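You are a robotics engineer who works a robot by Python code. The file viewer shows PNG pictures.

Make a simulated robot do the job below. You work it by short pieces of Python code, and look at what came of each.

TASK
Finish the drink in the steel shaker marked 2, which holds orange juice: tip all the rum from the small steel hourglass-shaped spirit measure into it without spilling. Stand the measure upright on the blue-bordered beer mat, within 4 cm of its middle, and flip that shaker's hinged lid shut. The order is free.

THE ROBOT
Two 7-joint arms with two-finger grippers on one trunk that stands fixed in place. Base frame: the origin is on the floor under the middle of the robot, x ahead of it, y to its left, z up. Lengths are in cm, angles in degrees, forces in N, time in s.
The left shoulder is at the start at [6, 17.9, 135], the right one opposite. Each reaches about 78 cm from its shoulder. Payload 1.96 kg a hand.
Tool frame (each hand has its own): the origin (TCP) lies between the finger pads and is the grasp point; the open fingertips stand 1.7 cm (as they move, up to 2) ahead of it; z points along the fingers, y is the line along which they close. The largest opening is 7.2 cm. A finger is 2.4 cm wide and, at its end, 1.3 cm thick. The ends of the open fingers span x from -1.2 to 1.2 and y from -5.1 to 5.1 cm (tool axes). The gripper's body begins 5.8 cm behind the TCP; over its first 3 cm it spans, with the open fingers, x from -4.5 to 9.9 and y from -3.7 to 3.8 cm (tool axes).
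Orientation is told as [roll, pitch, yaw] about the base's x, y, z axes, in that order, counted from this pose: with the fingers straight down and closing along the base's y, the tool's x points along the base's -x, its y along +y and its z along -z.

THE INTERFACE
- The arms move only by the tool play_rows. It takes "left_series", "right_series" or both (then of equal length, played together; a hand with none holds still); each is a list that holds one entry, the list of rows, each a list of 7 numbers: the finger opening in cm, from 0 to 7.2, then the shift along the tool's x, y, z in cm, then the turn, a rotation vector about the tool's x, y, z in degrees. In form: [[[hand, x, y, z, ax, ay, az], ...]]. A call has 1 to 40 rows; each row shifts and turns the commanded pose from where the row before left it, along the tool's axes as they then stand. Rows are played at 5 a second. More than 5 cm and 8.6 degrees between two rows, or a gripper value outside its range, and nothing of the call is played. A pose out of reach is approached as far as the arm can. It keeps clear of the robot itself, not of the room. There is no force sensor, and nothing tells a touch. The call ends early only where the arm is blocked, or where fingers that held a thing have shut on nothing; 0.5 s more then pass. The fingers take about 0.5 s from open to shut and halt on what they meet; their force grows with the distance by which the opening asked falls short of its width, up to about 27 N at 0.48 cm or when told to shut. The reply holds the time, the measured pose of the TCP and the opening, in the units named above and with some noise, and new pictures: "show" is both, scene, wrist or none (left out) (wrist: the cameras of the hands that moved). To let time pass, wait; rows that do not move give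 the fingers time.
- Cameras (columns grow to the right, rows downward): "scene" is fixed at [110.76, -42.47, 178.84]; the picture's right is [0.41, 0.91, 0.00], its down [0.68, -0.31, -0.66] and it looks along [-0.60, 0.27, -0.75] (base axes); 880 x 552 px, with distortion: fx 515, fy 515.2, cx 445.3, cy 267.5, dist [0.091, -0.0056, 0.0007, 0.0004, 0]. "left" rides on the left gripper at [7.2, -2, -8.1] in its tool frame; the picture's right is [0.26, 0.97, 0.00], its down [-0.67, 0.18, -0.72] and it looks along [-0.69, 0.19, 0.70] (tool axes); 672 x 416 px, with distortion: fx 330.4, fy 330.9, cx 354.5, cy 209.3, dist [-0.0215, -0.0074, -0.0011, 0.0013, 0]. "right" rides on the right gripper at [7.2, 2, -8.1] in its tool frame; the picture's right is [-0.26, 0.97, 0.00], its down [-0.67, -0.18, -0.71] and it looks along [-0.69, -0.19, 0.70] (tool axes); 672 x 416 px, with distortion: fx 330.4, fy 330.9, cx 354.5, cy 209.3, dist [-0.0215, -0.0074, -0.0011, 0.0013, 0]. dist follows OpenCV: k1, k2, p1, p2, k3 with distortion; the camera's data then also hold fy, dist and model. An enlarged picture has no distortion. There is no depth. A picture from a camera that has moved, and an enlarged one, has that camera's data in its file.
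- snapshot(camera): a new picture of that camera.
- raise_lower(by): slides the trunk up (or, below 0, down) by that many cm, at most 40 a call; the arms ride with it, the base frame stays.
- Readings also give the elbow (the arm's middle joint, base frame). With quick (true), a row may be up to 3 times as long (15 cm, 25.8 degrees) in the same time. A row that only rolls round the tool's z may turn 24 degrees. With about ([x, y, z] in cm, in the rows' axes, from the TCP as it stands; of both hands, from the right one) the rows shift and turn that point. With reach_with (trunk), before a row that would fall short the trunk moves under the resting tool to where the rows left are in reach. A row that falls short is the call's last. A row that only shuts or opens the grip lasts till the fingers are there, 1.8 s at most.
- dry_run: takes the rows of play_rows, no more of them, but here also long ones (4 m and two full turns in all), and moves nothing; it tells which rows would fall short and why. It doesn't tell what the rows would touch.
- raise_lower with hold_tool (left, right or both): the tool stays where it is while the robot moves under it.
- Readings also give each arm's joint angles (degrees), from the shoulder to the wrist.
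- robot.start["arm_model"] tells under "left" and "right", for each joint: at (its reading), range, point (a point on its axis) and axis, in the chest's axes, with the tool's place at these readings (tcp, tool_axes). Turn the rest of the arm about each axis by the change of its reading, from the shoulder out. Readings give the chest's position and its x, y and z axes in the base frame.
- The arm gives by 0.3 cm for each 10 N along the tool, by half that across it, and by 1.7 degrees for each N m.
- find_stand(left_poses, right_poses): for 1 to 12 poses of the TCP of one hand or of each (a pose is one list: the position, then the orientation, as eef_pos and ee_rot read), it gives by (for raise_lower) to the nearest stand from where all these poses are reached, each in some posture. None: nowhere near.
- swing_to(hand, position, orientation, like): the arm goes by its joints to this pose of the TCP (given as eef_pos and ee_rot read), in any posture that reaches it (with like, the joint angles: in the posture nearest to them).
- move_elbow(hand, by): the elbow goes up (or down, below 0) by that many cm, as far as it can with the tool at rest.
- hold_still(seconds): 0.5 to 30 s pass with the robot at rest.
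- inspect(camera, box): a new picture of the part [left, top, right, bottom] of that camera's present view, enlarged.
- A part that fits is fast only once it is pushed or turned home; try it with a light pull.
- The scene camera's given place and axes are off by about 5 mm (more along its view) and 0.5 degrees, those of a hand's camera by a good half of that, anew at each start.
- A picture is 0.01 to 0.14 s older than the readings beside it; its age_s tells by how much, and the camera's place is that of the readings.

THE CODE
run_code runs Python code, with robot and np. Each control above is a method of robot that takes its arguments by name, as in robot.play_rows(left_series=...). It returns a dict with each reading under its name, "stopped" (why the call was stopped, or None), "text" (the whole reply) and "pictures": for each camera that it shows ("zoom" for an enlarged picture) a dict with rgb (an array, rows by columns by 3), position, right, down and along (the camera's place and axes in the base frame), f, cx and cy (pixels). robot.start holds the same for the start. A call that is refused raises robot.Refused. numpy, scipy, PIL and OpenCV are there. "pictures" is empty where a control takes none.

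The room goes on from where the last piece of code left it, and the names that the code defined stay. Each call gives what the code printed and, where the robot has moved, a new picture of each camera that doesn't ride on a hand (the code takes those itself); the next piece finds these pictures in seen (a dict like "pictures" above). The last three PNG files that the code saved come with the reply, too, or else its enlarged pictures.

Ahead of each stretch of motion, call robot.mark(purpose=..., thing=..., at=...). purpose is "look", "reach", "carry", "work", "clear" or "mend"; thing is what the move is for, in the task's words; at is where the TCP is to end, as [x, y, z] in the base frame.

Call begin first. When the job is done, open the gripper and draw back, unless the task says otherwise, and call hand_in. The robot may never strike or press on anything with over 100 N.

Request:
begin()

```text
The code runs in /workdir/runs/start0.
time_s: 0.0
left_eef_pos: [33.32, 22.47, 127.22]
left_ee_rot: [0.0, 0.1, 0.0]
left_opening: 7.18
left_joint angles: [9.6, -6.2, -0.3, 133.2, 0.0, 53.0, -9.8]
left_elbow: [6.43, 17.98, 162.1]
right_eef_pos: [27.15, -45.66, 127.07]
right_ee_rot: [0.0, 0.1, 0.0]
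right_opening: 7.21
right_joint angles: [-18.1, 48.1, -90.9, 117.4, -128.8, -72.8, 86.5]
right_elbow: [25.98, -14.88, 153.05]
trunk travel left (down, up): [-89.5, 9.5]
chest position: [0.11, -0.08, 135.06]
chest axes: [[1.0, -0.0002, -0.0011], [0.0002, 1.0, 0.0004], [0.0011, -0.0004, 1.0]]
at 0 s; pictures: scene
```

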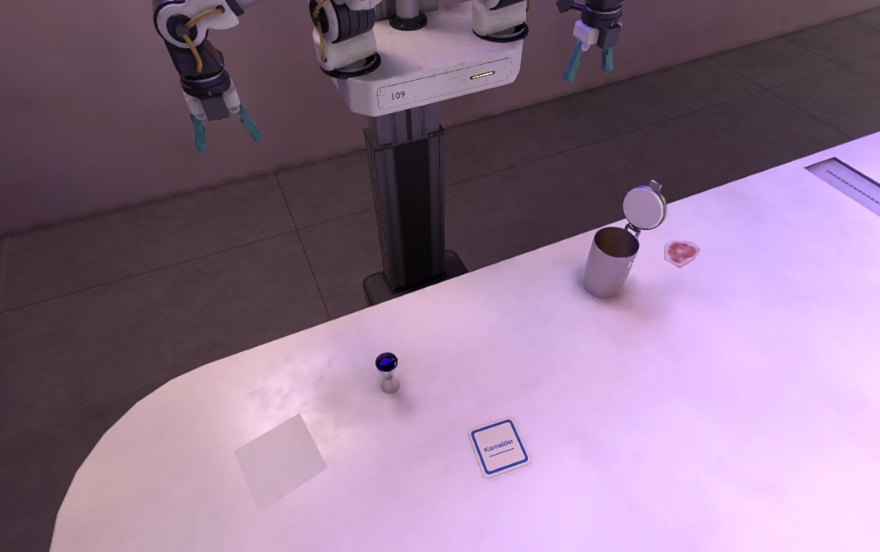

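```python
import json
print(robot.start.keys())
print(robot.start['text'])
print(robot.start['arm_model'])
p=robot.start['pictures']['scene']
print({k:v for k,v in p.items() if k!='rgb'})
z1=robot.inspect(camera='scene',box=[560,165,720,315])
z2=robot.inspect(camera='scene',box=[340,335,440,415])
z3=robot.inspect(camera='scene',box=[450,400,550,490])
print(z1['text']); print({k:v for k,v in z1['pictures']['zoom'].items() if k!='rgb'}, z1['pictures']['zoom']['rgb'].shape)
```

```text
dict_keys(['stopped', 'text', 'time_s', 'left_eef_pos', 'left_ee_rot', 'left_opening', 'left_joint angles', 'left_elbow', 'right_eef_pos', 'right_ee_rot', 'right_opening', 'right_joint angles', 'right_elbow', 'trunk travel left (down, up)', 'chest position', 'chest axes', 'pictures', 'arm_model'])
time_s: 0.0
left_eef_pos: [33.32, 22.47, 127.22]
left_ee_rot: [0.0, 0.1, 0.0]
left_opening: 7.18
left_joint angles: [9.6, -6.2, -0.3, 133.2, 0.0, 53.0, -9.8]
left_elbow: [6.43, 17.98, 162.1]
right_eef_pos: [27.15, -45.66, 127.07]
right_ee_rot: [0.0, 0.1, 0.0]
right_opening: 7.21
right_joint angles: [-18.1, 48.1, -90.9, 117.4, -128.8, -72.8, 86.5]
right_elbow: [25.98, -14.88, 153.05]
trunk travel left (down, up): [-89.5, 9.5]
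chest position: [0.11, -0.08, 135.06]
chest axes: [[1.0, -0.0002, -0.0011], [0.0002, 1.0, 0.0004], [0.0011, -0.0004, 1.0]]
{'left': {'at': [9.59, -6.2, -0.25, 133.22, -0.04, 52.98, -9.84], 'range': [[-129.0, 129.0], [-18.0, 155.0], [-147.0, 147.0], [2.0, 147.0], [-164.0, 164.0], [-115.0, 55.0], [-172.0, 172.0]], 'point': [[5.86, 17.9, -9.96], [5.85, 17.91, 0.04], [4.98, 17.76, 8.09], [6.33, 18.02, 27.25], [16.26, 19.74, 23.99], [33.02, 22.64, 11.18], [33.03, 22.63, 4.18]], 'axis': [[-0.0011, 0.0004, 1.0], [-0.1667, 0.986, -0.0006], [0.1076, 0.0176, -0.994], [-0.171, 0.9853, -0.0011], [-0.7874, -0.136, 0.6013], [-0.1706, 0.9853, -0.0005], [-0.0011, 0.0003, 1.0]], 'slides': [False, False, False, False, False, False, False], 'tcp': [33.04, 22.63, -7.62], 'tool_axes': [[-1.0, 0.0002, -0.0011], [0.0002, 1.0, -0.0003], [0.0011, -0.0003, -1.0]]}, 'right': {'at': [-18.15, 48.12, -90.92, 117.36, -128.77, -72.75, 86.51], 'range': [[-129.0, 129.0], [-18.0, 155.0], [-147.0, 147.0], [2.0, 147.0], [-164.0, 164.0], [-115.0, 55.0], [-172.0, 172.0]], 'point': [[5.86, -17.81, -9.95], [5.85, -17.8, 0.05], [11.57, -15.92, 5.46], [25.96, -14.83, 18.14], [28.04, -25.19, 17.24], [26.82, -45.49, 10.95], [26.83, -45.49, 3.95]], 'axis': [[0.0011, -0.0004, -1.0], [-0.3114, 0.9503, -0.0007], [0.7067, 0.2321, 0.6683], [0.6402, 0.1923, -0.7438], [-0.0573, -0.9535, -0.2959], [-0.9982, 0.0605, -0.0016], [0.0015, -0.0008, -1.0]], 'slides': [False, False, False, False, False, False, False], 'tcp': [26.85, -45.5, -7.85], 'tool_axes': [[-1.0, -0.0004, -0.0015], [-0.0004, 1.0, -0.0008], [0.0015, -0.0008, -1.0]]}}
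{'position': array([110.76, -42.47, 178.84]), 'right': array([0.411 , 0.9116, 0.    ]), 'down': array([ 0.6841, -0.3084, -0.6609]), 'along': array([-0.6025,  0.2716, -0.7504]), 'f': 515.0, 'cx': 445.3, 'cy': 267.5, 'fy': 515.2, 'dist': array([ 0.091 , -0.0056,  0.0007,  0.0004,  0.    ]), 'model': 'radial', 'age_s': 0.042}
3.68 times; it has an f, cx and cy of its own
{'position': array([110.76, -42.47, 178.84]), 'right': array([0.411 , 0.9116, 0.    ]), 'down': array([ 0.6841, -0.3084, -0.6609]), 'along': array([-0.6025,  0.2716, -0.7504]), 'f': 1897.3, 'cx': -263.5, 'cy': 374.5, 'age_s': 0.042} (548, 880, 3)
at 0 s; pictures: 002_zoom.png, 003_zoom.png, 004_zoom.png
```

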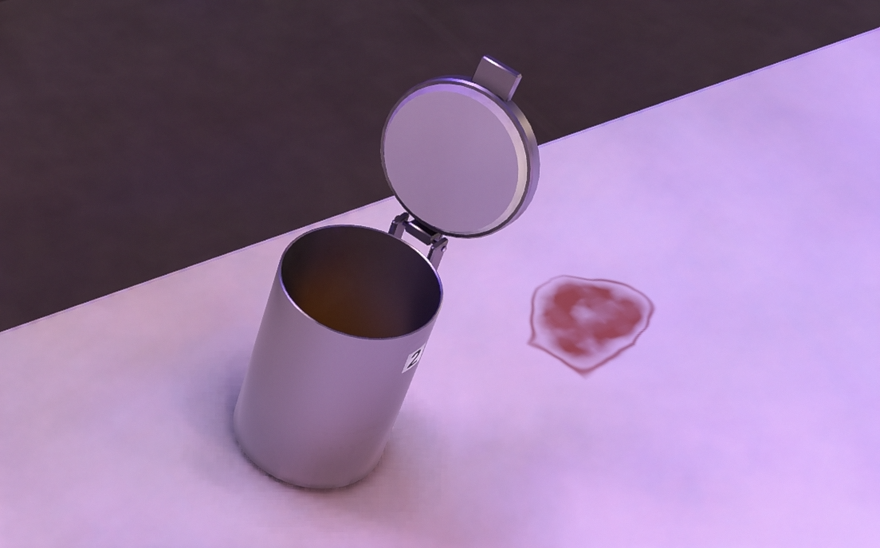

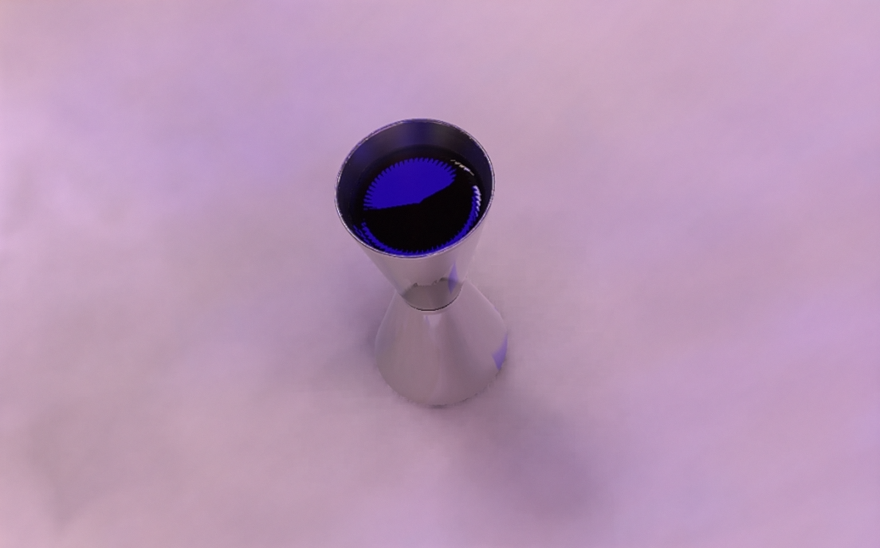

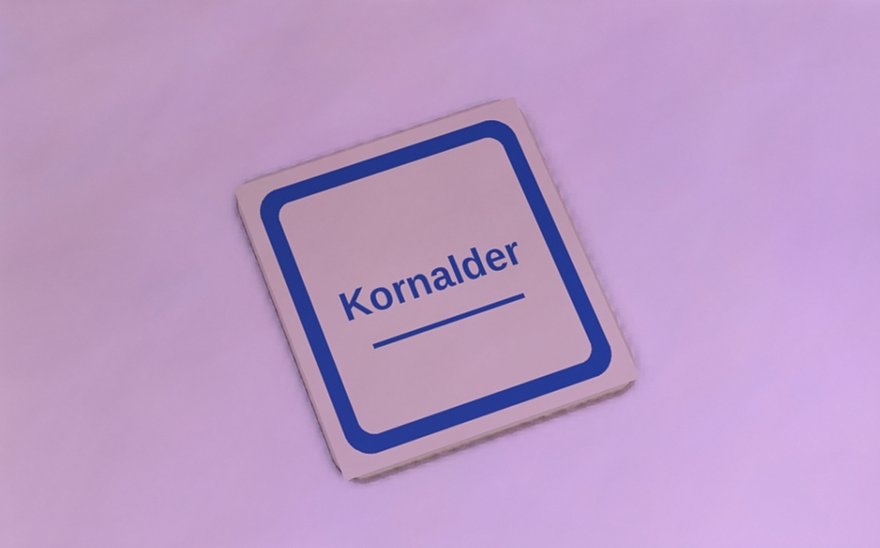

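```python
from PIL import Image
sl=robot.snapshot(camera='left'); sr=robot.snapshot(camera='right')
for n,s in (('left',sl),('right',sr)):
    p=s['pictures'][n]
    print({k:v for k,v in p.items() if k!='rgb'})
    Image.fromarray(p['rgb']).save(f'{n}0.png')
```

```text
{'position': array([ 26.29,  20.41, 135.23]), 'right': array([-0.2608,  0.9654,  0.0014]), 'down': array([0.6757, 0.1814, 0.7145]), 'along': array([ 0.6895,  0.1874, -0.6996]), 'f': 330.4, 'cx': 354.5, 'cy': 209.3, 'fy': 330.9, 'dist': array([-0.0215, -0.0074, -0.0011,  0.0013,  0.    ]), 'model': 'radial', 'age_s': 0.038}
{'position': array([ 20.01, -43.59, 135.04]), 'right': array([ 2.627e-01,  9.649e-01, -7.000e-04]), 'down': array([ 0.6754, -0.1833,  0.7143]), 'along': array([ 0.6891, -0.1881, -0.6998]), 'f': 330.4, 'cx': 354.5, 'cy': 209.3, 'fy': 330.9, 'dist': array([-0.0215, -0.0074, -0.0011,  0.0013,  0.    ]), 'model': 'radial', 'age_s': 0.038}
at 0 s; pictures: left0.png, right0.png
```

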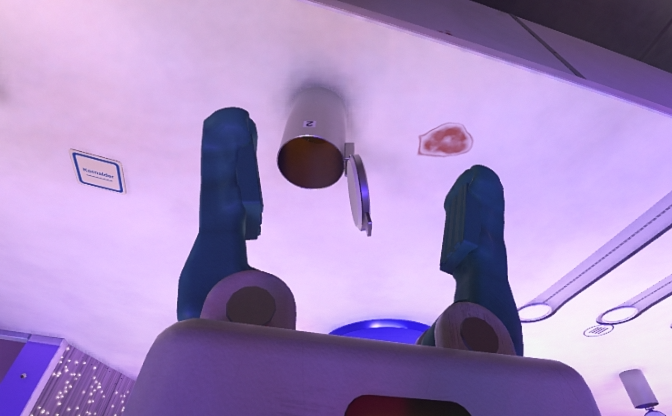

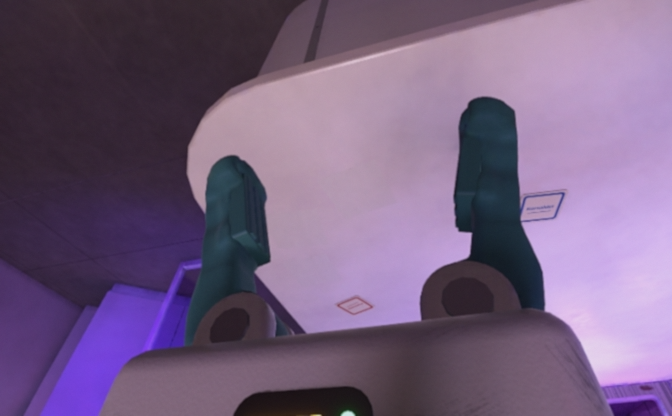

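```python
zl1=robot.inspect(camera='left',box=[255,75,395,245])
zl2=robot.inspect(camera='left',box=[50,135,150,205])
zr1=robot.inspect(camera='right',box=[490,170,590,240])
```

```text
at 0 s; pictures: 007_zoom.png, 008_zoom.png, 009_zoom.png
```

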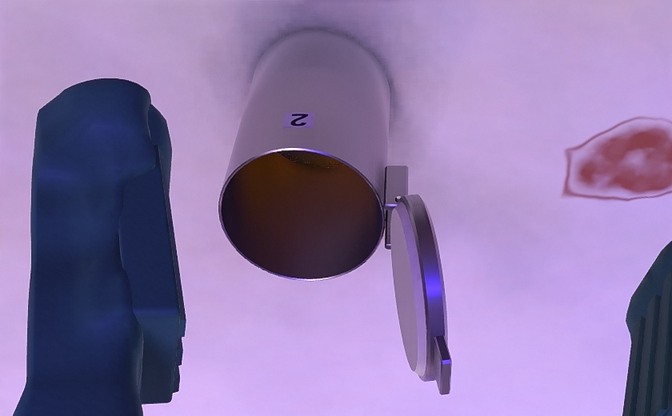

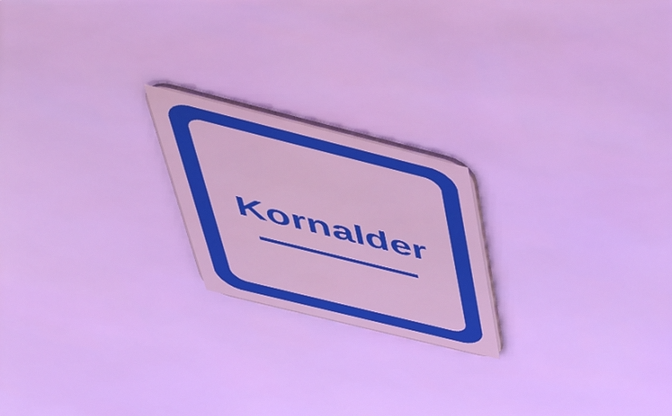

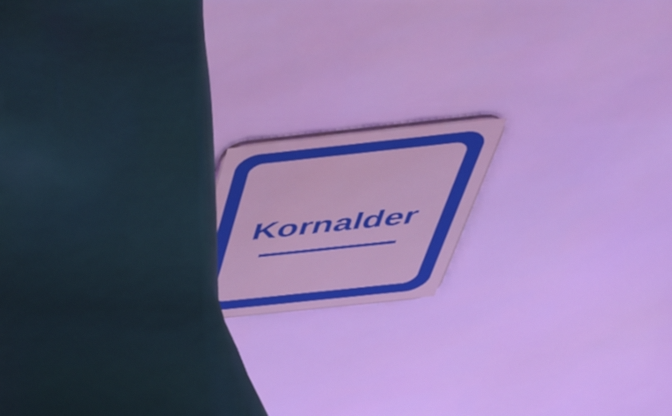

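```python
import cv2
from scipy.optimize import least_squares
from scipy.spatial.transform import Rotation as Rot
def Z(z): return z['pictures']['zoom']
def ray(p,u,v):
    f=p['f']; fy=p.get('fy',f)
    if 'dist' in p and p['dist'] is not None:
        K=np.array([[f,0,p['cx']],[0,fy,p['cy']],[0,0,1.]])
        x,y=cv2.undistortPoints(np.array([[[u,v]]],float),K,np.array(p['dist'],float))[0,0]
    else: x,y=(u-p['cx'])/f,(v-p['cy'])/fy
    d=np.array(p['along'])+x*np.array(p['right'])+y*np.array(p['down'])
    return np.array(p['position'],float),d/np.linalg.norm(d)
def proj(p,P):
    P=np.atleast_2d(P)-np.array(p['position'])
    c=np.stack([P@p['right'],P@p['down'],P@p['along']],1)
    x=c[:,0]/c[:,2]; y=c[:,1]/c[:,2]
    if 'dist' in p and p['dist'] is not None:
        k1,k2,p1,p2,k3=p['dist']; r2=x*x+y*y; s=1+k1*r2+k2*r2*r2+k3*r2**3
        x,y=x*s+2*p1*x*y+p2*(r2+2*x*x), y*s+p1*(r2+2*y*y)+2*p2*x*y
    return np.stack([p['cx']+p['f']*x,p['cy']+p.get('fy',p['f'])*y],1)
def tri(*rs):
    A=np.zeros((3,3)); b=np.zeros(3)
    for o,d in rs:
        M=np.eye(3)-np.outer(d,d); A+=M; b+=M@o
    X=np.linalg.solve(A,b)
    return X,[round(float(np.linalg.norm(np.cross(X-o,d))),2) for o,d in rs]
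def onz(r,z):
    o,d=r; return o+d*(z-o[2])/d[2]
np.set_printoptions(precision=2,suppress=True)
print(tri(ray(Z(z3),373.5,346.5),ray(Z(zl2),260,237.5),ray(Z(zr1),258.5,255.5)))
print(tri(ray(Z(z3),524.5,295.5),ray(Z(zl2),418,276),ray(Z(zr1),395.5,241.5)))
print(tri(ray(Z(zl2),260,237.5),ray(Z(zr1),258.5,255.5)))
print(tri(ray(Z(zl2),418,276),ray(Z(zr1),395.5,241.5)))
# corners
print(tri(ray(Z(z3),513,97),ray(Z(zl2),469,168),ray(Z(zr1),506,119)))
print(tri(ray(Z(z3),637,378),ray(Z(zl2),500,357),ray(Z(zr1),436,294)))
print(tri(ray(Z(z3),235,186),ray(Z(zl2),144,84),ray(Z(zr1),227,149)))
print(tri(ray(Z(z3),346,480),ray(Z(zl2),207,289)))
# lid tab
print('tab',tri(ray(Z(z1),504,66),ray(Z(zl1),445,378)))
print('rim',tri(ray(Z(z1),361,282),ray(Z(zl1),302,214)))
```

```text
(array([ 80.4 , -20.37,  85.01]), [0.36, 0.15, 0.27])
(array([ 80.89, -15.6 ,  85.05]), [0.37, 0.18, 0.25])
(array([ 80.49, -20.6 ,  84.87]), [0.07, 0.07])
(array([ 80.95, -15.82,  84.92]), [0.08, 0.08])
(array([ 75.28, -12.83,  85.07]), [0.33, 0.16, 0.25])
(array([ 84.37, -13.75,  85.03]), [0.31, 0.18, 0.2])
(array([ 74.31, -21.96,  85.04]), [0.37, 0.13, 0.3])
(array([ 83.39, -22.7 ,  85.05]), [0.23, 0.23])
tab (array([ 53.15,  29.73, 111.08]), [0.41, 0.41])
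rim (array([55.02, 22.3 , 98.97]), [0.43, 0.43])
at 0 s; pictures: none, as the robot has not moved
```

```python
z4=robot.inspect(camera='scene',box=[580,175,690,267])
zl3=robot.inspect(camera='left',box=[300,130,400,240])
zl4=robot.inspect(camera='left',box=[265,80,365,195])
```

```text
at 0 s; pictures: 010_zoom.png, 011_zoom.png, 012_zoom.png
```

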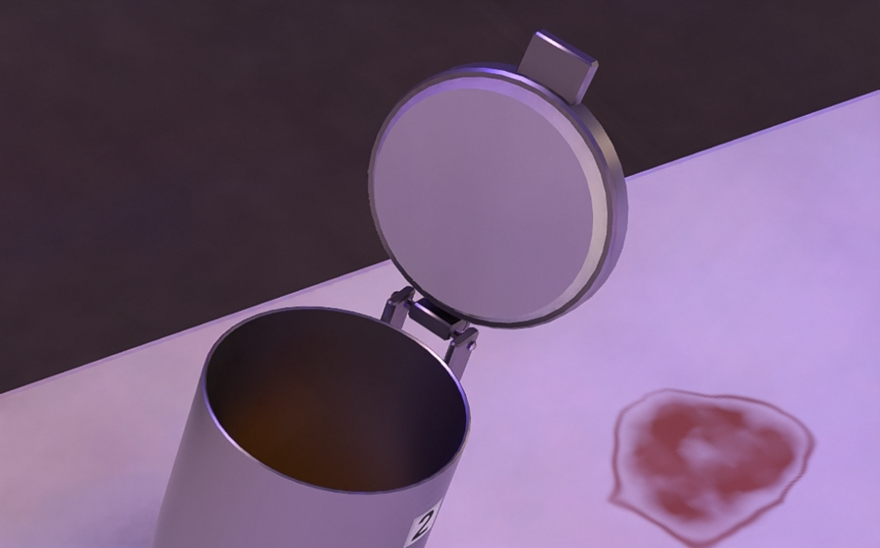

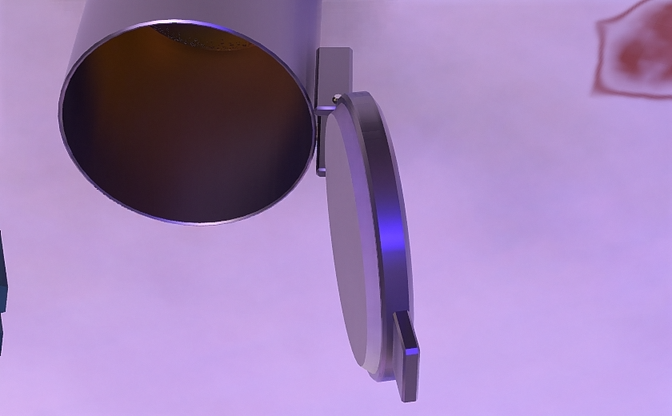

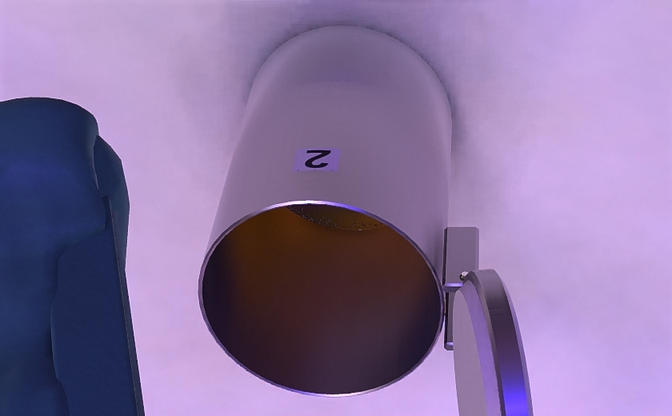

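```python
def adj(p,c):
    R=Rot.from_rotvec(np.radians(c[3:6])).as_matrix()
    q=dict(p); q['position']=np.array(p['position'])+c[:3]
    for k in('right','down','along'): q[k]=R@np.array(p[k])
    return q
th=np.linspace(0,2*np.pi,720)
def circ(c,r): return np.stack([c[0]+r*np.cos(th),c[1]+r*np.sin(th),np.full_like(th,c[2])],1)
def cres(p,pts,c,r):
    out=[]
    for u,v in pts:
        X=onz(ray(p,u,v),c[2]); out.append(np.hypot(*(X[:2]-c[:2]))-r)
    return np.array(out)
pts_obs=[
 [('s',z3,373.5,346.5),('l',zl2,260,237.5),('r',zr1,258.5,255.5)],
 [('s',z3,524.5,295.5),('l',zl2,418,276),('r',zr1,395.5,241.5)],
 [('s',z3,513,97),('l',zl2,469,168),('r',zr1,506,119)],
 [('s',z3,637,378),('l',zl2,500,357),('r',zr1,436,294)],
 [('s',z3,235,186),('l',zl2,144,84),('r',zr1,227,149)],
 [('s',z4,536,33),('l',zl3,405,351)],  # tab corner -x
 [('s',z4,594,64),('l',zl3,403,401)],  # tab corner +x
]
rimS=[(201.5,385),(215,343),(250,316),(305,306.5),(380,319),(440,358),(470,415),(455,460),(410,486),(350,493),(280,474),(225,436)]
rimL=[(199,290),(212,248),(250,215),(316,200),(380,215),(425,254),(444,305),(425,358),(380,388),(328,397),(265,382),(220,345)]
baseS=[(234,425),(246,458),(280,483),(320,490),(355,483),(378,464)]
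baseL=[(252,82),(275,48),(305,31),(345,25),(390,36),(425,62),(447,98)]
mrim=[(335,195),(347,155),(378,128),(420,118),(462,128),(487,155),(495,185),(485,220),(455,247),(410,258),(370,249),(345,225)]
mbase=[(374,350),(382,378),(405,400),(437,408),(470,399),(497,375),(508,343)]
def fun(x,full=False):
    cs={'s':x[0:6],'l':x[6:12],'r':x[12:18]}
    sx,sy,sz,sr_,sb,T,mx,my,mz,mr,mb=x[18:29]
    res=list(x[0:3]/0.5)+list(x[3:6]/0.4)+list(x[6:9]/0.3)+list(x[9:12]/0.3)+list(x[12:15]/0.3)+list(x[15:18]/0.3)
    P=[]
    for i,ob in enumerate(pts_obs):
        rs=[ray(adj(Z(z),cs[c]),u,v) for c,z,u,v in ob]
        X,_=tri(*rs); P.append(X)
        for o,d in rs: res+=list(np.cross(X-o,d)/0.08)
        if i<5: res.append((X[2]-T-0.25)/0.1)
    res+=list(cres(adj(Z(z4),cs['s']),rimS,np.array([sx,sy,sz]),sr_)/0.06)
    res+=list(cres(adj(Z(zl4),cs['l']),rimL,np.array([sx,sy,sz]),sr_)/0.06)
    res+=list(cres(adj(Z(z1),cs['s']),baseS,np.array([sx,sy,T]),sb)/0.1)
    res+=list(cres(adj(Z(zl4),cs['l']),baseL,np.array([sx,sy,T]),sb)/0.1)
    res+=list(cres(adj(Z(z2),cs['s']),mrim,np.array([mx,my,mz]),mr)/0.06)
    res+=list(cres(adj(Z(z2),cs['s']),mbase,np.array([mx,my,T]),mb)/0.06)
    if full: return P
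    return np.array(res)
x0=np.r_[np.zeros(18),55,22.3,99,4.4,4.2,84.8,62,-32,93,2.2,2.2]
sol=least_squares(fun,x0)
print(sol.x[:18].reshape(3,6)); print(sol.x[18:]); print(np.array(fun(sol.x,True))); print(sol.cost, np.abs(sol.fun).max())
cov=np.linalg.inv(sol.jac.T@sol.jac); print(np.sqrt(np.diag(cov))[18:])
CS,CL,CR=sol.x[:18].reshape(3,6)
```

```text
[[ 0.03 -0.27 -0.35 -0.16  0.    0.01]
 [-0.04  0.05  0.16 -0.14  0.09  0.13]
 [ 0.03  0.05 -0.03 -0.04  0.03 -0.03]]
[ 55.19  22.06  98.77   4.69   4.63  84.66  59.68 -32.12  93.54   2.19
   1.95]
[[ 80.52 -20.62  84.88]
 [ 81.01 -15.84  84.9 ]
 [ 75.4  -13.07  84.91]
 [ 84.5  -13.98  84.87]
 [ 74.44 -22.22  84.91]
 [ 52.14  29.09 110.72]
 [ 54.31  29.71 110.77]]
10.388582376428584 1.5326665089694678
[0.28 0.28 0.35 0.03 0.06 0.42 0.32 0.28 0.38 0.02 0.04]
at 0 s; pictures: none, as the robot has not moved
```

```python
S0=adj(robot.start['pictures']['scene'],CS); T=84.66
for uv in [(170,381),(330,321),(470,272),(590,231),(700,193),(870,135),(100,440),(55,530),(236,451),(300,414),(327,467),(260,509)]:
    print(uv,onz(ray(S0,*uv),T))
# hinge pins
print('pin-x',tri(ray(adj(Z(z4),CS),392,300),ray(adj(Z(zl3),CL),336,99)))
print('pin+x on z',[onz(ray(adj(Z(z4),CS),472,346),z) for z in (99,99.3,99.6)])
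im=Image.fromarray(Z(z2)['rgb']).crop((310,100,540,430)).resize((920,1320),Image.LANCZOS)
a=np.array(im).astype(float); a=np.clip((a-60)*1.8,0,255).astype(np.uint8)
Image.fromarray(a).save('m.png')
zc=robot.inspect(camera='scene',box=[130,0,650,320])
Image.fromarray(Z(zc)['rgb']).save('c.png')
```

```text
(170, 381) [ 40.26 -71.28  84.66]
(330, 321) [ 39.33 -38.8   84.66]
(470, 272) [39.28 -4.26 84.66]
(590, 231) [39.47 29.82 84.66]
(700, 193) [39.48 64.63 84.66]
(870, 135) [ 39.67 124.35  84.66]
(100, 440) [ 47.56 -83.25  84.66]
(55, 530) [ 60.74 -89.3   84.66]
(236, 451) [ 60.21 -61.89  84.66]
(300, 414) [ 58.11 -49.88  84.66]
(327, 467) [ 70.02 -47.83  84.66]
(260, 509) [ 71.94 -59.74  84.66]
pin-x (array([52.17, 26.83, 99.05]), [0.07, 0.07])
pin+x on z [array([55.28, 27.95, 99.  ]), array([55.49, 27.69, 99.3 ]), array([55.7 , 27.42, 99.6 ])]
at 0 s; pictures: m.png, c.png
```

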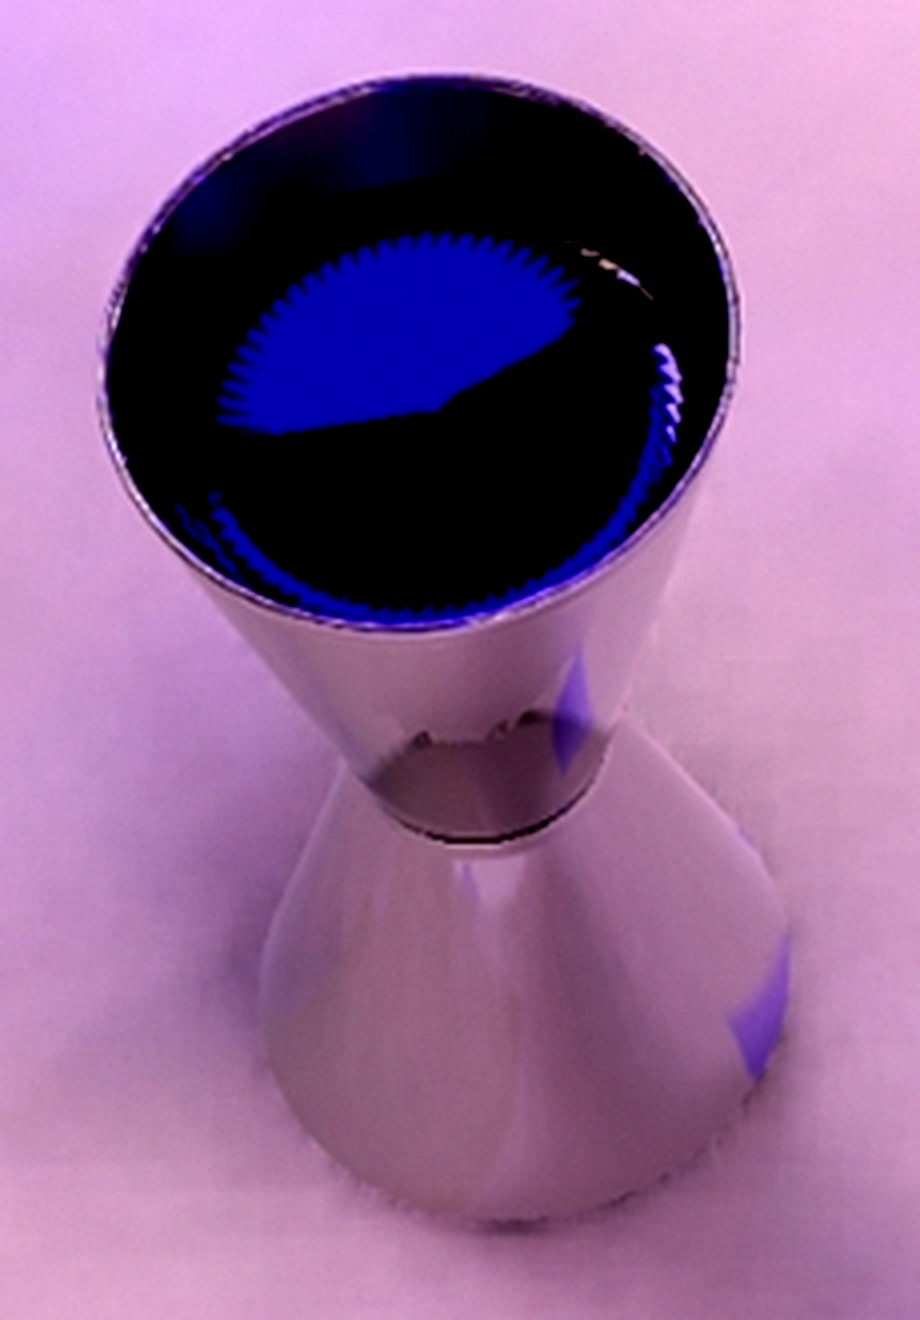

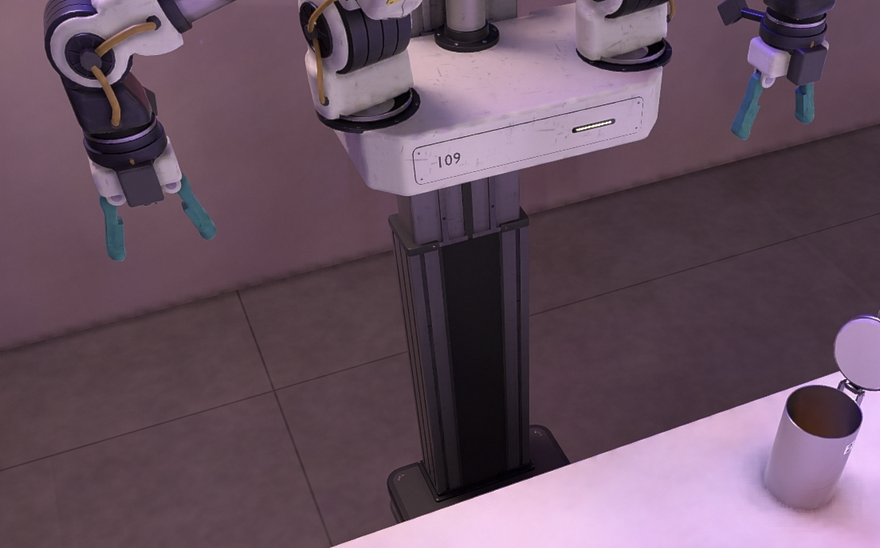

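```python
P2=adj(Z(z2),CS); M=np.array([59.68,-32.12])
w=[(310+u/4,100+v/4) for u,v in [(383,806),(420,830),(480,842),(530,832),(575,800),(603,760)]]
s=least_squares(lambda x:cres(P2,w,np.array([*M,x[0]]),x[1]),[89,0.9]); print(s.x,s.fun)
print('liquid',tri(ray(P2,420,202.5),(np.array([*M,0]),np.array([0,0,1.]))))
AM=robot.start['arm_model']
def fk(hand,q,chest=np.array([0.11,-0.08,135.06]),pts=False):
    m=AM[hand]; R=np.eye(3); t=np.zeros(3); P=[]
    for i in range(7):
        a=np.array(m['axis'][i]); a/=np.linalg.norm(a); p=np.array(m['point'][i])
        P.append(R@p+t+chest)
        Ri=Rot.from_rotvec(a*np.radians(q[i]-m['at'][i])).as_matrix()
        t=R@(p-Ri@p)+t; R=R@Ri
    pos=R@np.array(m['tcp'])+t+chest; Rt=R@np.array(m['tool_axes']).T
    return (pos,Rt,np.array(P)) if pts else (pos,Rt)
R0=np.diag([-1.,1,-1])
def rpy2R(r): return Rot.from_euler('xyz',r,degrees=True).as_matrix()@R0
def R2rpy(R): return Rot.from_matrix(R@R0.T).as_euler('xyz',degrees=True)
def ik(hand,pos,R,q0,cz=135.06,w=0.01):
    lo,hi=np.array(AM[hand]['range']).T; ch=np.array([0.11,-0.08,cz])
    def f(q):
        p,Rr=fk(hand,q,ch)
        return np.r_[p-pos,np.degrees(Rot.from_matrix(Rr@R.T).as_rotvec())*0.5,w*0.1*(q-q0)]
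    s=least_squares(f,np.clip(q0,lo+1,hi-1),bounds=(lo,hi))
    return s.x,np.linalg.norm(s.fun[:6])
def toolR(yaw,down,camup=True):
    y,d=np.radians([yaw,down])
    z=np.array([np.cos(y)*np.cos(d),np.sin(y)*np.cos(d),-np.sin(d)])
    yy=np.array([np.sin(y),-np.cos(y),0])*(1 if camup else -1)
    return np.stack([np.cross(yy,z),yy,z],1)
print(toolR(0,30))
qR=np.array(robot.start['right_joint angles']); qL=np.array(robot.start['left_joint angles'])
print(fk('right',qR,pts=True))
rng=np.random.default_rng(0)
lo,hi=np.array(AM['right']['range']).T
for cz in (110,):
  for k in range(20):
    q,e=ik('right',np.array([*M,89]),toolR(0,25),rng.uniform(lo,hi),cz)
    if e<0.1: print(cz,q.round(0),fk('right',q,np.array([0,0,cz]),True)[2][3])
```

```text
[88.38  0.9 ] [-0.   -0.01 -0.    0.01 -0.    0.01]
liquid (array([ 59.69, -32.08,  92.71]), [0.04, 0.04])
[[ 0.5   0.    0.87]
 [ 0.   -1.    0.  ]
 [ 0.87  0.   -0.5 ]]
(array([ 26.92, -45.56, 127.19]), array([[-1.,  0.,  0.],
       [ 0.,  1.,  0.],
       [-0.,  0., -1.]]), array([[  5.97, -17.89, 125.11],
       [  5.96, -17.88, 135.11],
       [ 11.68, -16.01, 140.52],
       [ 26.07, -14.93, 153.21],
       [ 28.14, -25.29, 152.3 ],
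       [ 26.89, -45.58, 145.99],
       [ 26.9 , -45.57, 138.99]]))
110 [  83.  120.   87.  104. -154.   36. -142.] [ 12.17 -40.44  96.33]
110 [  26.   52.    6.  104.  -29.  -41. -172.] [ 26.95 -27.86 124.  ]
110 [  79.  100.   74.  104. -164.   29. -111.] [ 14.04 -43.16 104.49]
110 [  79.  100.   74.  104. -164.   29. -111.] [ 14.04 -43.16 104.49]
110 [  10.   53.  -13.  104.  -28.  -47. -157.] [ 28.9  -22.57 123.71]
110 [  -4.   57.  -28.  104.  -27.  -52. -145.] [ 30.18 -17.92 122.25]
110 [ -31.   85.  -64.  104.  -15.  -64. -108.] [ 30.55  -6.41 110.8 ]
110 [ 62.  68.  47. 104. 164.  29. -41.] [ 20.4  -39.33 118.16]
110 [ 80. 103.  76. 104.  18. -30.  64.] [ 13.65 -42.96 103.17]
110 [ 75.  89.  67. 104.   6. -27.  91.] [ 15.73 -43.15 109.22]
110 [ 47.  57.  29. 104. -25. -34. 166.] [ 23.77 -34.34 122.14]
110 [ 72.  82.  62. 104.  -1. -27. 106.] [ 17.01 -42.54 112.14]
110 [ 62.  68.  47. 104. 164.  29. -41.] [ 20.4  -39.33 118.16]
110 [ 74.  86.  65. 104.   4. -27.  97.] [ 16.22 -42.97 110.38]
110 [ -31.   85.  -64.  104.  -15.  -64. -108.] [ 30.57  -6.45 110.88]
110 [ -28.  155. -121.  104.   16.  -63.  -40.] [ 18.76 -14.31  86.35]
110 [ 25.  52.   4. 104. 151.  42.  10.] [ 27.18 -27.29 124.05]
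at 0 s; pictures: none, as the robot has not moved
```

```python
SH=np.array([55.19,22.06,98.77]); MAT=np.array([79.47,-18.1,84.9]); PIT=21
def dirv(a): return np.array([np.cos(np.radians(a)),np.sin(np.radians(a)),0])
def pourpose(yaw,tilt,lip):
    Rt=Rot.from_rotvec(-dirv(yaw)*np.radians(tilt)).as_matrix()
    off=Rt@(dirv(yaw+90)*2.19+np.array([0,0,5.15]))
    return lip-off, Rt@toolR(yaw,PIT)
keys=[(np.array([*M,88.4])-12*toolR(20,PIT)[:,2]+[0,0,3],toolR(20,PIT)),(np.array([*M,88.4]),toolR(20,PIT)),(np.array([58,-10,103]),toolR(40,PIT))]
for t,h in((0,10.5),(30,7),(60,4),(90,2.5),(115,2.5)):
    keys.append(pourpose(60,t,SH-1.5*dirv(150)+[0,0,h]))
keys+= [pourpose(50,30,SH+[8,-12,8]),(MAT+[0,0,8],toolR(8,PIT)),(MAT+[0,0,3.7],toolR(8,PIT))]
print(robot.find_stand(right_poses=[list(map(float,np.r_[p,R2rpy(R)])) for p,R in keys])['text'])
for cz in (103,107,110):
    q=np.array([65,75,55,110,0,-27,120.]); print(cz)
    for p,R in keys:
        q,e=ik('right',p,R,q,cz); P=fk('right',q,np.array([0,0,cz]),True)[2]
        print(p,q.round(0),round(e,2),P[3].round(0),P[5].round(0))
```

```text
by: None
103
[ 49.15 -35.95  95.7 ] [105.  71.  80. 118.  -8.  10. 107.] 0.0 [  2. -44. 111.] [ 33. -42. 102.]
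[ 59.68 -32.12  88.4 ] [ 80.  82.  70.  99. -10.   2. 105.] 0.0 [ 14. -44. 106.] [ 43. -38.  95.]
[ 58 -10 103] [ 65.  55.  80. 110.   1.   4. 119.] 0.0 [ 18. -37. 118.] [ 44. -21. 110.]
[ 58.39  20.21 104.12] [  8.  55.  60.  77.   1.   8. 129.] 0.0 [ 29. -18. 117.] [ 49.   5. 111.]
[ 60.36  19.07 102.4 ] [  4.  52.  51.  81.  -9.  -6. 117.] 0.0 [ 29. -17. 118.] [ 49.   6. 108.]
[ 61.3   18.53 102.09] [ -5.  48.  37.  84. -11. -22. 101.] 0.0 [ 27. -14. 119.] [ 47.   6. 105.]
[ 60.95  18.73 103.46] [-12.  46.  28.  86. -11. -37.  80.] 0.0 [ 27. -12. 120.] [ 46.   7. 103.]
[ 59.73  19.44 105.43] [-17.  45.  21.  87. -14. -48.  62.] 0.0 [ 26. -10. 120.] [ 46.   7. 103.]
[ 66.62   7.19 103.4 ] [19. 54. 56. 80. 12. -3. 92.] 0.0 [ 28. -22. 118.] [ 53.  -4. 109.]
[ 79.47 -18.1   92.9 ] [ 16.  72.  34.  47.  35.  -2. 111.] 0.0 [ 32. -24. 108.] [ 62. -20. 100.]
[ 79.47 -18.1   88.6 ] [ 19.  81.  43.  44.  27.  -4. 107.] 0.0 [ 32. -24. 105.] [ 62. -20.  95.]
107
[ 49.15 -35.95  95.7 ] [104.  77.  75. 118. -11.   8. 103.] 0.0 [  3. -44. 112.] [ 33. -42. 102.]
[ 59.68 -32.12  88.4 ] [ 79.  89.  69.  97. -13.   2. 101.] 0.0 [ 14. -44. 106.] [ 43. -38.  95.]
[ 58 -10 103] [ 64.  61.  77. 111.  -0.   0. 114.] 0.0 [ 20. -38. 120.] [ 44. -21. 110.]
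[ 58.39  20.21 104.12] [  9.  60.  61.  79.   3.   4. 122.] 0.0 [ 30. -19. 119.] [ 49.   5. 111.]
[ 60.36  19.07 102.4 ] [  5.  58.  53.  82.  -8. -10. 110.] 0.0 [ 30. -17. 120.] [ 49.   6. 108.]
[ 61.3   18.53 102.09] [ -2.  55.  41.  84. -11. -26.  95.] 0.0 [ 29. -15. 121.] [ 47.   6. 105.]
[ 60.95  18.73 103.46] [ -9.  53.  32.  86. -13. -41.  75.] 0.0 [ 29. -12. 121.] [ 46.   7. 103.]
[ 59.73  19.44 105.43] [-14.  52.  26.  87. -16. -52.  58.] 0.0 [ 28. -11. 121.] [ 46.   7. 103.]
[ 66.62   7.19 103.4 ] [20. 61. 59. 81.  9. -7. 88.] 0.0 [ 30. -23. 119.] [ 53.  -4. 109.]
[ 79.47 -18.1   92.9 ] [ 19.  80.  44.  44.  31.  -4. 103.] 0.0 [ 32. -24. 109.] [ 62. -20. 100.]
[ 79.47 -18.1   88.6 ] [ 19.  89.  52.  38.  23.  -4. 100.] 0.0 [ 32. -24. 105.] [ 62. -20.  95.]
110
[ 49.15 -35.95  95.7 ] [103.  82.  72. 117. -13.   7. 100.] 0.0 [  3. -45. 113.] [ 33. -42. 102.]
[ 59.68 -32.12  88.4 ] [ 79.  95.  69.  94. -16.   3.  98.] 0.0 [ 14. -43. 107.] [ 43. -38.  95.]
[ 58 -10 103] [ 63.  66.  75. 111.  -1.  -2. 111.] 0.0 [ 20. -38. 120.] [ 44. -21. 110.]
[ 58.39  20.21 104.12] [  9.  65.  62.  80.   4.   2. 117.] 0.0 [ 31. -19. 120.] [ 49.   5. 111.]
[ 60.36  19.07 102.4 ] [  6.  63.  54.  82.  -8. -12. 106.] 0.0 [ 31. -17. 120.] [ 49.   6. 108.]
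[ 61.3   18.53 102.09] [ -1.  60.  44.  83. -13. -28.  90.] 0.0 [ 31. -15. 121.] [ 47.   6. 105.]
[ 60.95  18.73 103.46] [ -7.  59.  35.  85. -15. -43.  72.] 0.0 [ 30. -13. 122.] [ 46.   7. 103.]
[ 59.73  19.44 105.43] [-12.  57.  29.  85. -18. -54.  55.] 0.0 [ 29. -11. 122.] [ 46.   7. 103.]
[ 66.62   7.19 103.4 ] [21. 66. 61. 81.  6. -9. 86.] 0.0 [ 31. -24. 119.] [ 53.  -4. 109.]
[ 79.47 -18.1   92.9 ] [ 19.  87.  50.  40.  27.  -5. 100.] 0.0 [ 32. -24. 109.] [ 62. -20. 100.]
[ 79.47 -18.1   88.6 ] [17. 96. 58. 30. 20. -2. 96.] 0.0 [ 32. -23. 105.] [ 62. -20.  95.]
at 0 s; pictures: scene
```

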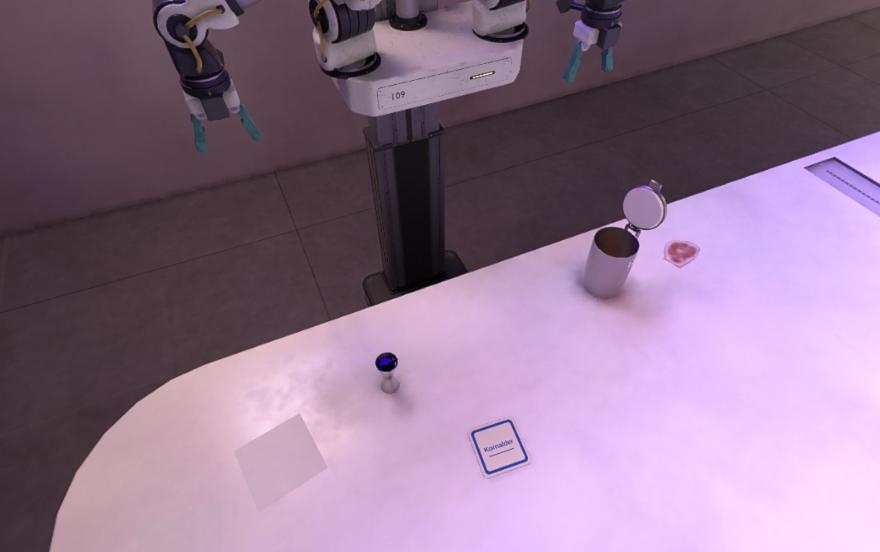

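```python
def pl(p,R): return list(map(float,np.r_[p,R2rpy(R)]))
for p,R in keys:
    print(p,R2rpy(R),robot.find_stand(right_poses=[pl(p,R)])['text'])
```

```text
[ 49.15 -35.95  95.7 ] [   0.   69. -160.] by: -10.0
[ 59.68 -32.12  88.4 ] [   0.   69. -160.] by: -20.0
[ 58 -10 103] [   0.   69. -140.] by: 0.0
[ 58.39  20.21 104.12] [   0.   69. -120.] by: -20.0
[ 60.36  19.07 102.4 ] [ 58.17  53.95 -67.51] by: -20.0
[ 61.3   18.53 102.09] [ 78.31  27.83 -53.91] by: -30.0
[ 60.95  18.73 103.46] [ 90.   0. -51.] by: -30.0
[ 59.73  19.44 105.43] [ 99.49 -23.24 -52.95] by: -30.0
[ 66.62   7.19 103.4 ] [ 58.17  53.95 -77.51] by: -20.0
[ 79.47 -18.1   92.9 ] [   0.   69. -172.] by: None
[ 79.47 -18.1   88.6 ] [   0.   69. -172.] by: None
at 0 s; pictures: scene
```

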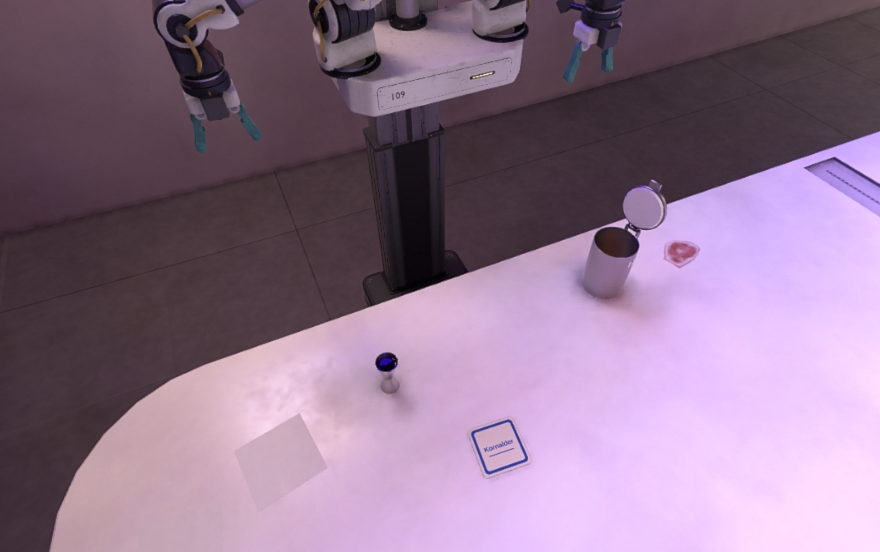

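```python
for pit in (21,15):
  for x in (79.4,78.5,77.5,76.5,75,73):
    print(pit,x,robot.find_stand(right_poses=[pl(np.array([x,-18.1,88.6]),toolR(0,pit))])['text'])
def mkrows(p0,Ra,poses,op):
    rows=[]; 
    ops=op if hasattr(op,'__len__') else [op]*len(poses)
    for (p,R),o in zip(poses,ops):
        rows.append([float(o)]+list(map(float,Ra.T@(p-p0)))+list(map(float,np.degrees(Rot.from_matrix(Ra.T@R).as_rotvec()))))
        p0,Ra=p,R
    return rows
pR=np.array(robot.start['right_eef_pos']); RR=rpy2R(robot.start['right_ee_rot'])
up=np.array([0,0,30.])
for yawmid in (90,-90):
  path=[(np.array([38,-42,127.]),toolR(yawmid,80)),(keys[0][0]+up,keys[0][1]),(keys[1][0]+up,keys[1][1]),(np.array([79.4,-18.1,88.6])+up,toolR(0,21))]
  d=robot.dry_run(right_series=[mkrows(pR,RR,path,7.2)]); print(d['text'])
print(d.keys())
```

```text
21 79.4 by: None
21 78.5 by: -40.0
21 77.5 by: -40.0
21 76.5 by: -40.0
21 75 by: -40.0
21 73 by: -40.0
15 79.4 by: -40.0
15 78.5 by: -40.0
15 77.5 by: -40.0
15 76.5 by: -40.0
15 75 by: -40.0
15 73 by: -40.0
right hand would fall short: row 1, 2, 3, 4 (row 1: joint 6, 7 at its end (1 is at the shoulder); short by 1.2 cm and 8.0 degrees; another posture of the arm reaches the last pose; with reach_with the robot looks for a place from which the rows are in reach)
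every row is in reach
dict_keys(['stopped', 'text', 'every row is in reach', 'pictures'])
at 0 s; pictures: scene
```

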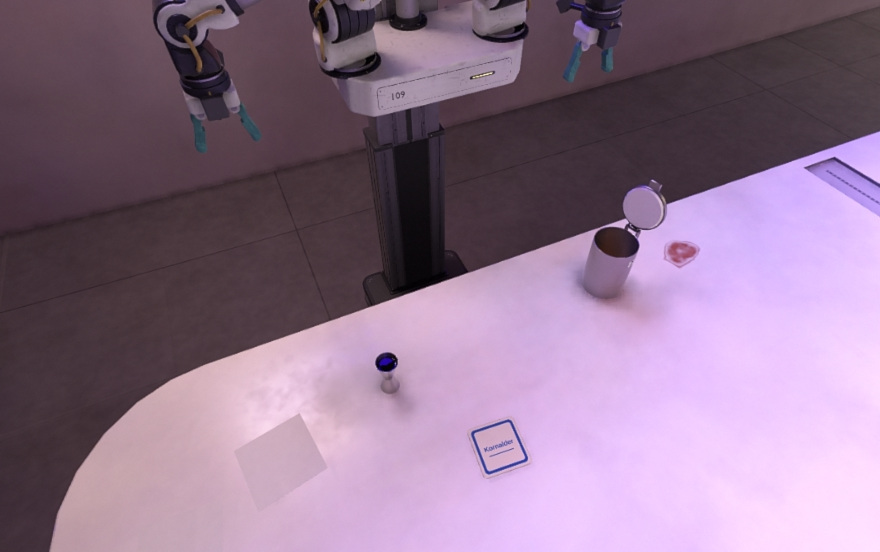

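```python
H=np.array([53.73,27.38,99.05]); AX=np.array([55.28-52.17,27.95-26.83,0]); print(np.degrees(np.arctan2(AX[1],AX[0])), np.degrees(np.arctan2(*(H-SH)[1::-1])))
AX=dirv(16.5); BX=dirv(106.5); UP=np.array([0,0,1.])
tab=np.array([53.22,29.4,110.75])-H; print('tab',tab@AX,tab@BX,tab@UP)
def lidframe(a):
    a=np.radians(a); u=-BX*np.cos(a)+UP*np.sin(a); n=BX*np.sin(a)+UP*np.cos(a); return u,n
def sd_cyl(r,h,R,h0,h1):
    dr=r-R; dh=np.maximum(h0-h,h-h1)
    return np.hypot(np.maximum(dr,0),np.maximum(dh,0))+np.minimum(np.maximum(dr,dh),0)
def sd_body(P): return sd_cyl(np.hypot(*(P[:,:2]-SH[:2]).T),P[:,2],4.7,T,SH[2])
def sd_lid(P,a=100):
    u,n=lidframe(a); Q=P-H; U,N,A=Q@u,Q@n,Q@AX
    d1=sd_cyl(np.hypot(U-5.5,A),N,4.8,-0.9,0.9)
    d2=np.linalg.norm(np.maximum(np.abs(np.stack([U-5.7,N-0.2,A],1))-[6.3,0.5,1.5],0),axis=1)
    return np.minimum(d1,d2)
def box(x,y,z,s=0.5):
    g=np.meshgrid(*[np.linspace(a,b,max(2,int((b-a)/s)+1)) for a,b in(x,y,z)]); return np.stack([k.ravel() for k in g],1)
def handcloud(op):
    F=[]
    for z in np.linspace(-5.8,2,14):
        yo=np.interp(z,[-5.8,0,2],[3.8,op/2+1.6,op/2+1.4])
        for s in(-1,1):
            for x in(-1.2,0,1.2): F+= [[x,s*yo,z],[x,s*(yo-1.4),z]]
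    return np.array(F),np.vstack([box((-4.5,10.2),(-3.8,4.2),(-9,-5.8)),box((-4.8,4.8),(-4.8,4.8),(-22,-9),1.2)])
def meascloud():
    return np.vstack([circ([0,0,z],np.interp(z,[-3.7,0,5.15],[1.95,.9,2.19]))[::20] for z in np.linspace(-3.7,5.15,16)])
Fc,Bc=handcloud(2.4); Mc=meascloud()
for yaw in (45,52,60):
  for back in (1.2,2.0):
    print('yaw',yaw,'back',back)
    for t in (0,15,25,35,45,55,65,75,90,105,115):
        for h in np.arange(0.5,12,0.1):
            p,R=pourpose(yaw,t,SH-back*dirv(yaw+90)+[0,0,h]); Rt=R@toolR(yaw,PIT).T
            cl=[sd_body(C).min() for C in (p+Fc@R.T,p+Bc@R.T,p+Mc@Rt.T)]
            if min(cl)>1.2: break
        print('  ',t,round(h,1),np.array(cl),'lid',np.array([sd_lid(C).min() for C in (p+Fc@R.T,p+Bc@R.T,p+Mc@Rt.T)]))
```

```text
19.805399840721638 105.34620889580917
tab 0.08471293151914705 2.0816636902327494 11.700000000000003
yaw 45 back 1.2
   0 10.1 [3.11 3.66 1.25] lid [5.02 7.87 5.81]
   15 9.7 [2.84 3.36 1.22] lid [6.03 7.16 6.95]
   25 9.1 [2.59 3.4  1.27] lid [6.66 6.12 6.84]
   35 7.1 [1.2  2.87 1.68] lid [7.06 4.2  6.48]
   45 6.0 [1.24 2.68 2.54] lid [7.65 3.05 6.26]
   55 4.7 [1.22 2.13 2.91] lid [8.2  2.21 6.  ]
   65 3.9 [1.25 1.79 3.17] lid [8.64 1.6  5.81]
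   75 3.2 [1.26 1.39 3.15] lid [8.96 1.2  5.6 ]
   90 2.9 [1.6  1.29 2.91] lid [9.22 1.36 5.31]
   105 4.5 [3.72 1.3  4.51] lid [9.14 1.18 5.14]
   115 5.5 [5.08 1.23 5.51] lid [8.53 0.78 4.89]
yaw 45 back 2.0
   0 10.1 [3.11 3.67 1.25] lid [5.71 8.56 6.53]
   15 9.7 [2.84 3.52 1.22] lid [6.72 7.75 7.64]
   25 7.8 [1.3  3.03 1.27] lid [7.14 6.01 7.31]
   35 6.7 [1.21 2.93 2.3 ] lid [7.77 4.66 7.11]
   45 5.3 [1.22 2.47 2.88] lid [8.41 3.62 6.83]
   55 4.3 [1.21 2.06 3.06] lid [8.96 2.83 6.62]
   65 3.5 [1.24 1.63 2.94] lid [9.4  2.22 6.43]
   75 3.0 [1.22 1.31 2.97] lid [9.71 1.84 6.26]
   90 2.9 [1.87 1.29 2.91] lid [9.96 1.97 6.  ]
   105 4.5 [3.93 1.22 4.51] lid [9.84 1.82 5.84]
   115 5.7 [5.44 1.29 5.71] lid [9.29 1.33 5.62]
yaw 52 back 1.2
   0 10.1 [3.11 3.66 1.25] lid [4.73 8.29 5.61]
   15 9.7 [2.84 3.36 1.21] lid [5.67 7.49 6.74]
   25 9.1 [2.59 3.4  1.27] lid [6.24 6.5  6.63]
   35 7.1 [1.2  2.87 1.67] lid [6.61 4.63 6.27]
   45 6.0 [1.24 2.68 2.53] lid [7.18 3.53 6.04]
   55 4.7 [1.22 2.13 2.9 ] lid [7.73 2.7  5.76]
   65 3.9 [1.25 1.79 3.17] lid [8.17 2.12 5.55]
   75 3.2 [1.26 1.39 3.14] lid [8.49 1.84 5.33]
   90 2.9 [1.6  1.29 2.9 ] lid [8.69 1.96 5.02]
   105 4.5 [3.72 1.3  4.5 ] lid [8.63 1.81 4.88]
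   115 5.5 [5.08 1.23 5.5 ] lid [8.11 1.55 4.69]
yaw 52 back 2.0
   0 10.1 [3.11 3.67 1.25] lid [5.37 8.91 6.29]
   15 9.7 [2.84 3.52 1.21] lid [6.31 8.02 7.38]
   25 7.8 [1.3  3.03 1.26] lid [6.69 6.31 7.04]
   35 6.7 [1.21 2.93 2.3 ] lid [7.29 5.04 6.84]
   45 5.3 [1.22 2.47 2.87] lid [7.92 4.04 6.56]
   55 4.3 [1.21 2.06 3.06] lid [8.5  3.28 6.33]
   65 3.5 [1.24 1.63 2.94] lid [8.95 2.69 6.12]
   75 3.0 [1.22 1.31 2.96] lid [9.25 2.36 5.94]
   90 2.9 [1.87 1.29 2.9 ] lid [9.43 2.49 5.66]
   105 4.5 [3.93 1.22 4.5 ] lid [9.29 2.4  5.53]
   115 5.7 [5.44 1.29 5.7 ] lid [8.83 2.03 5.37]
yaw 60 back 1.2
   0 10.1 [3.11 3.66 1.25] lid [4.42 8.68 5.34]
   15 9.7 [2.84 3.36 1.21] lid [5.25 7.85 6.45]
   25 9.1 [2.59 3.4  1.27] lid [5.75 6.9  6.34]
   35 7.1 [1.2  2.87 1.67] lid [6.07 5.15 5.97]
   45 6.0 [1.24 2.68 2.53] lid [6.6  4.13 5.74]
   55 4.7 [1.22 2.13 2.9 ] lid [7.14 3.33 5.45]
   65 3.9 [1.25 1.79 3.17] lid [7.57 2.8  5.23]
   75 3.2 [1.26 1.39 3.14] lid [7.87 2.62 5.  ]
   90 2.9 [1.6  1.29 2.9 ] lid [8.03 2.71 4.7 ]
   105 4.5 [3.72 1.3  4.5 ] lid [8.01 2.6  4.6 ]
   115 5.5 [5.08 1.23 5.5 ] lid [7.6  2.45 4.46]
yaw 60 back 2.0
   0 10.1 [3.11 3.67 1.25] lid [4.99 9.21 5.96]
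   15 9.7 [2.84 3.52 1.21] lid [5.82 8.31 7.02]
   25 7.8 [1.3  3.03 1.26] lid [6.13 6.66 6.68]
   35 6.7 [1.21 2.93 2.3 ] lid [6.7  5.49 6.47]
   45 5.3 [1.22 2.47 2.87] lid [7.32 4.55 6.19]
   55 4.3 [1.21 2.06 3.06] lid [7.89 3.83 5.95]
   65 3.5 [1.24 1.63 2.94] lid [8.33 3.27 5.74]
   75 3.0 [1.22 1.31 2.96] lid [8.6  3.02 5.53]
   90 2.9 [1.87 1.29 2.9 ] lid [8.73 3.13 5.27]
   105 4.5 [3.93 1.22 4.5 ] lid [8.62 3.08 5.17]
   115 5.7 [5.44 1.29 5.7 ] lid [8.28 2.84 5.07]
at 0 s; pictures: none, as the robot has not moved
```

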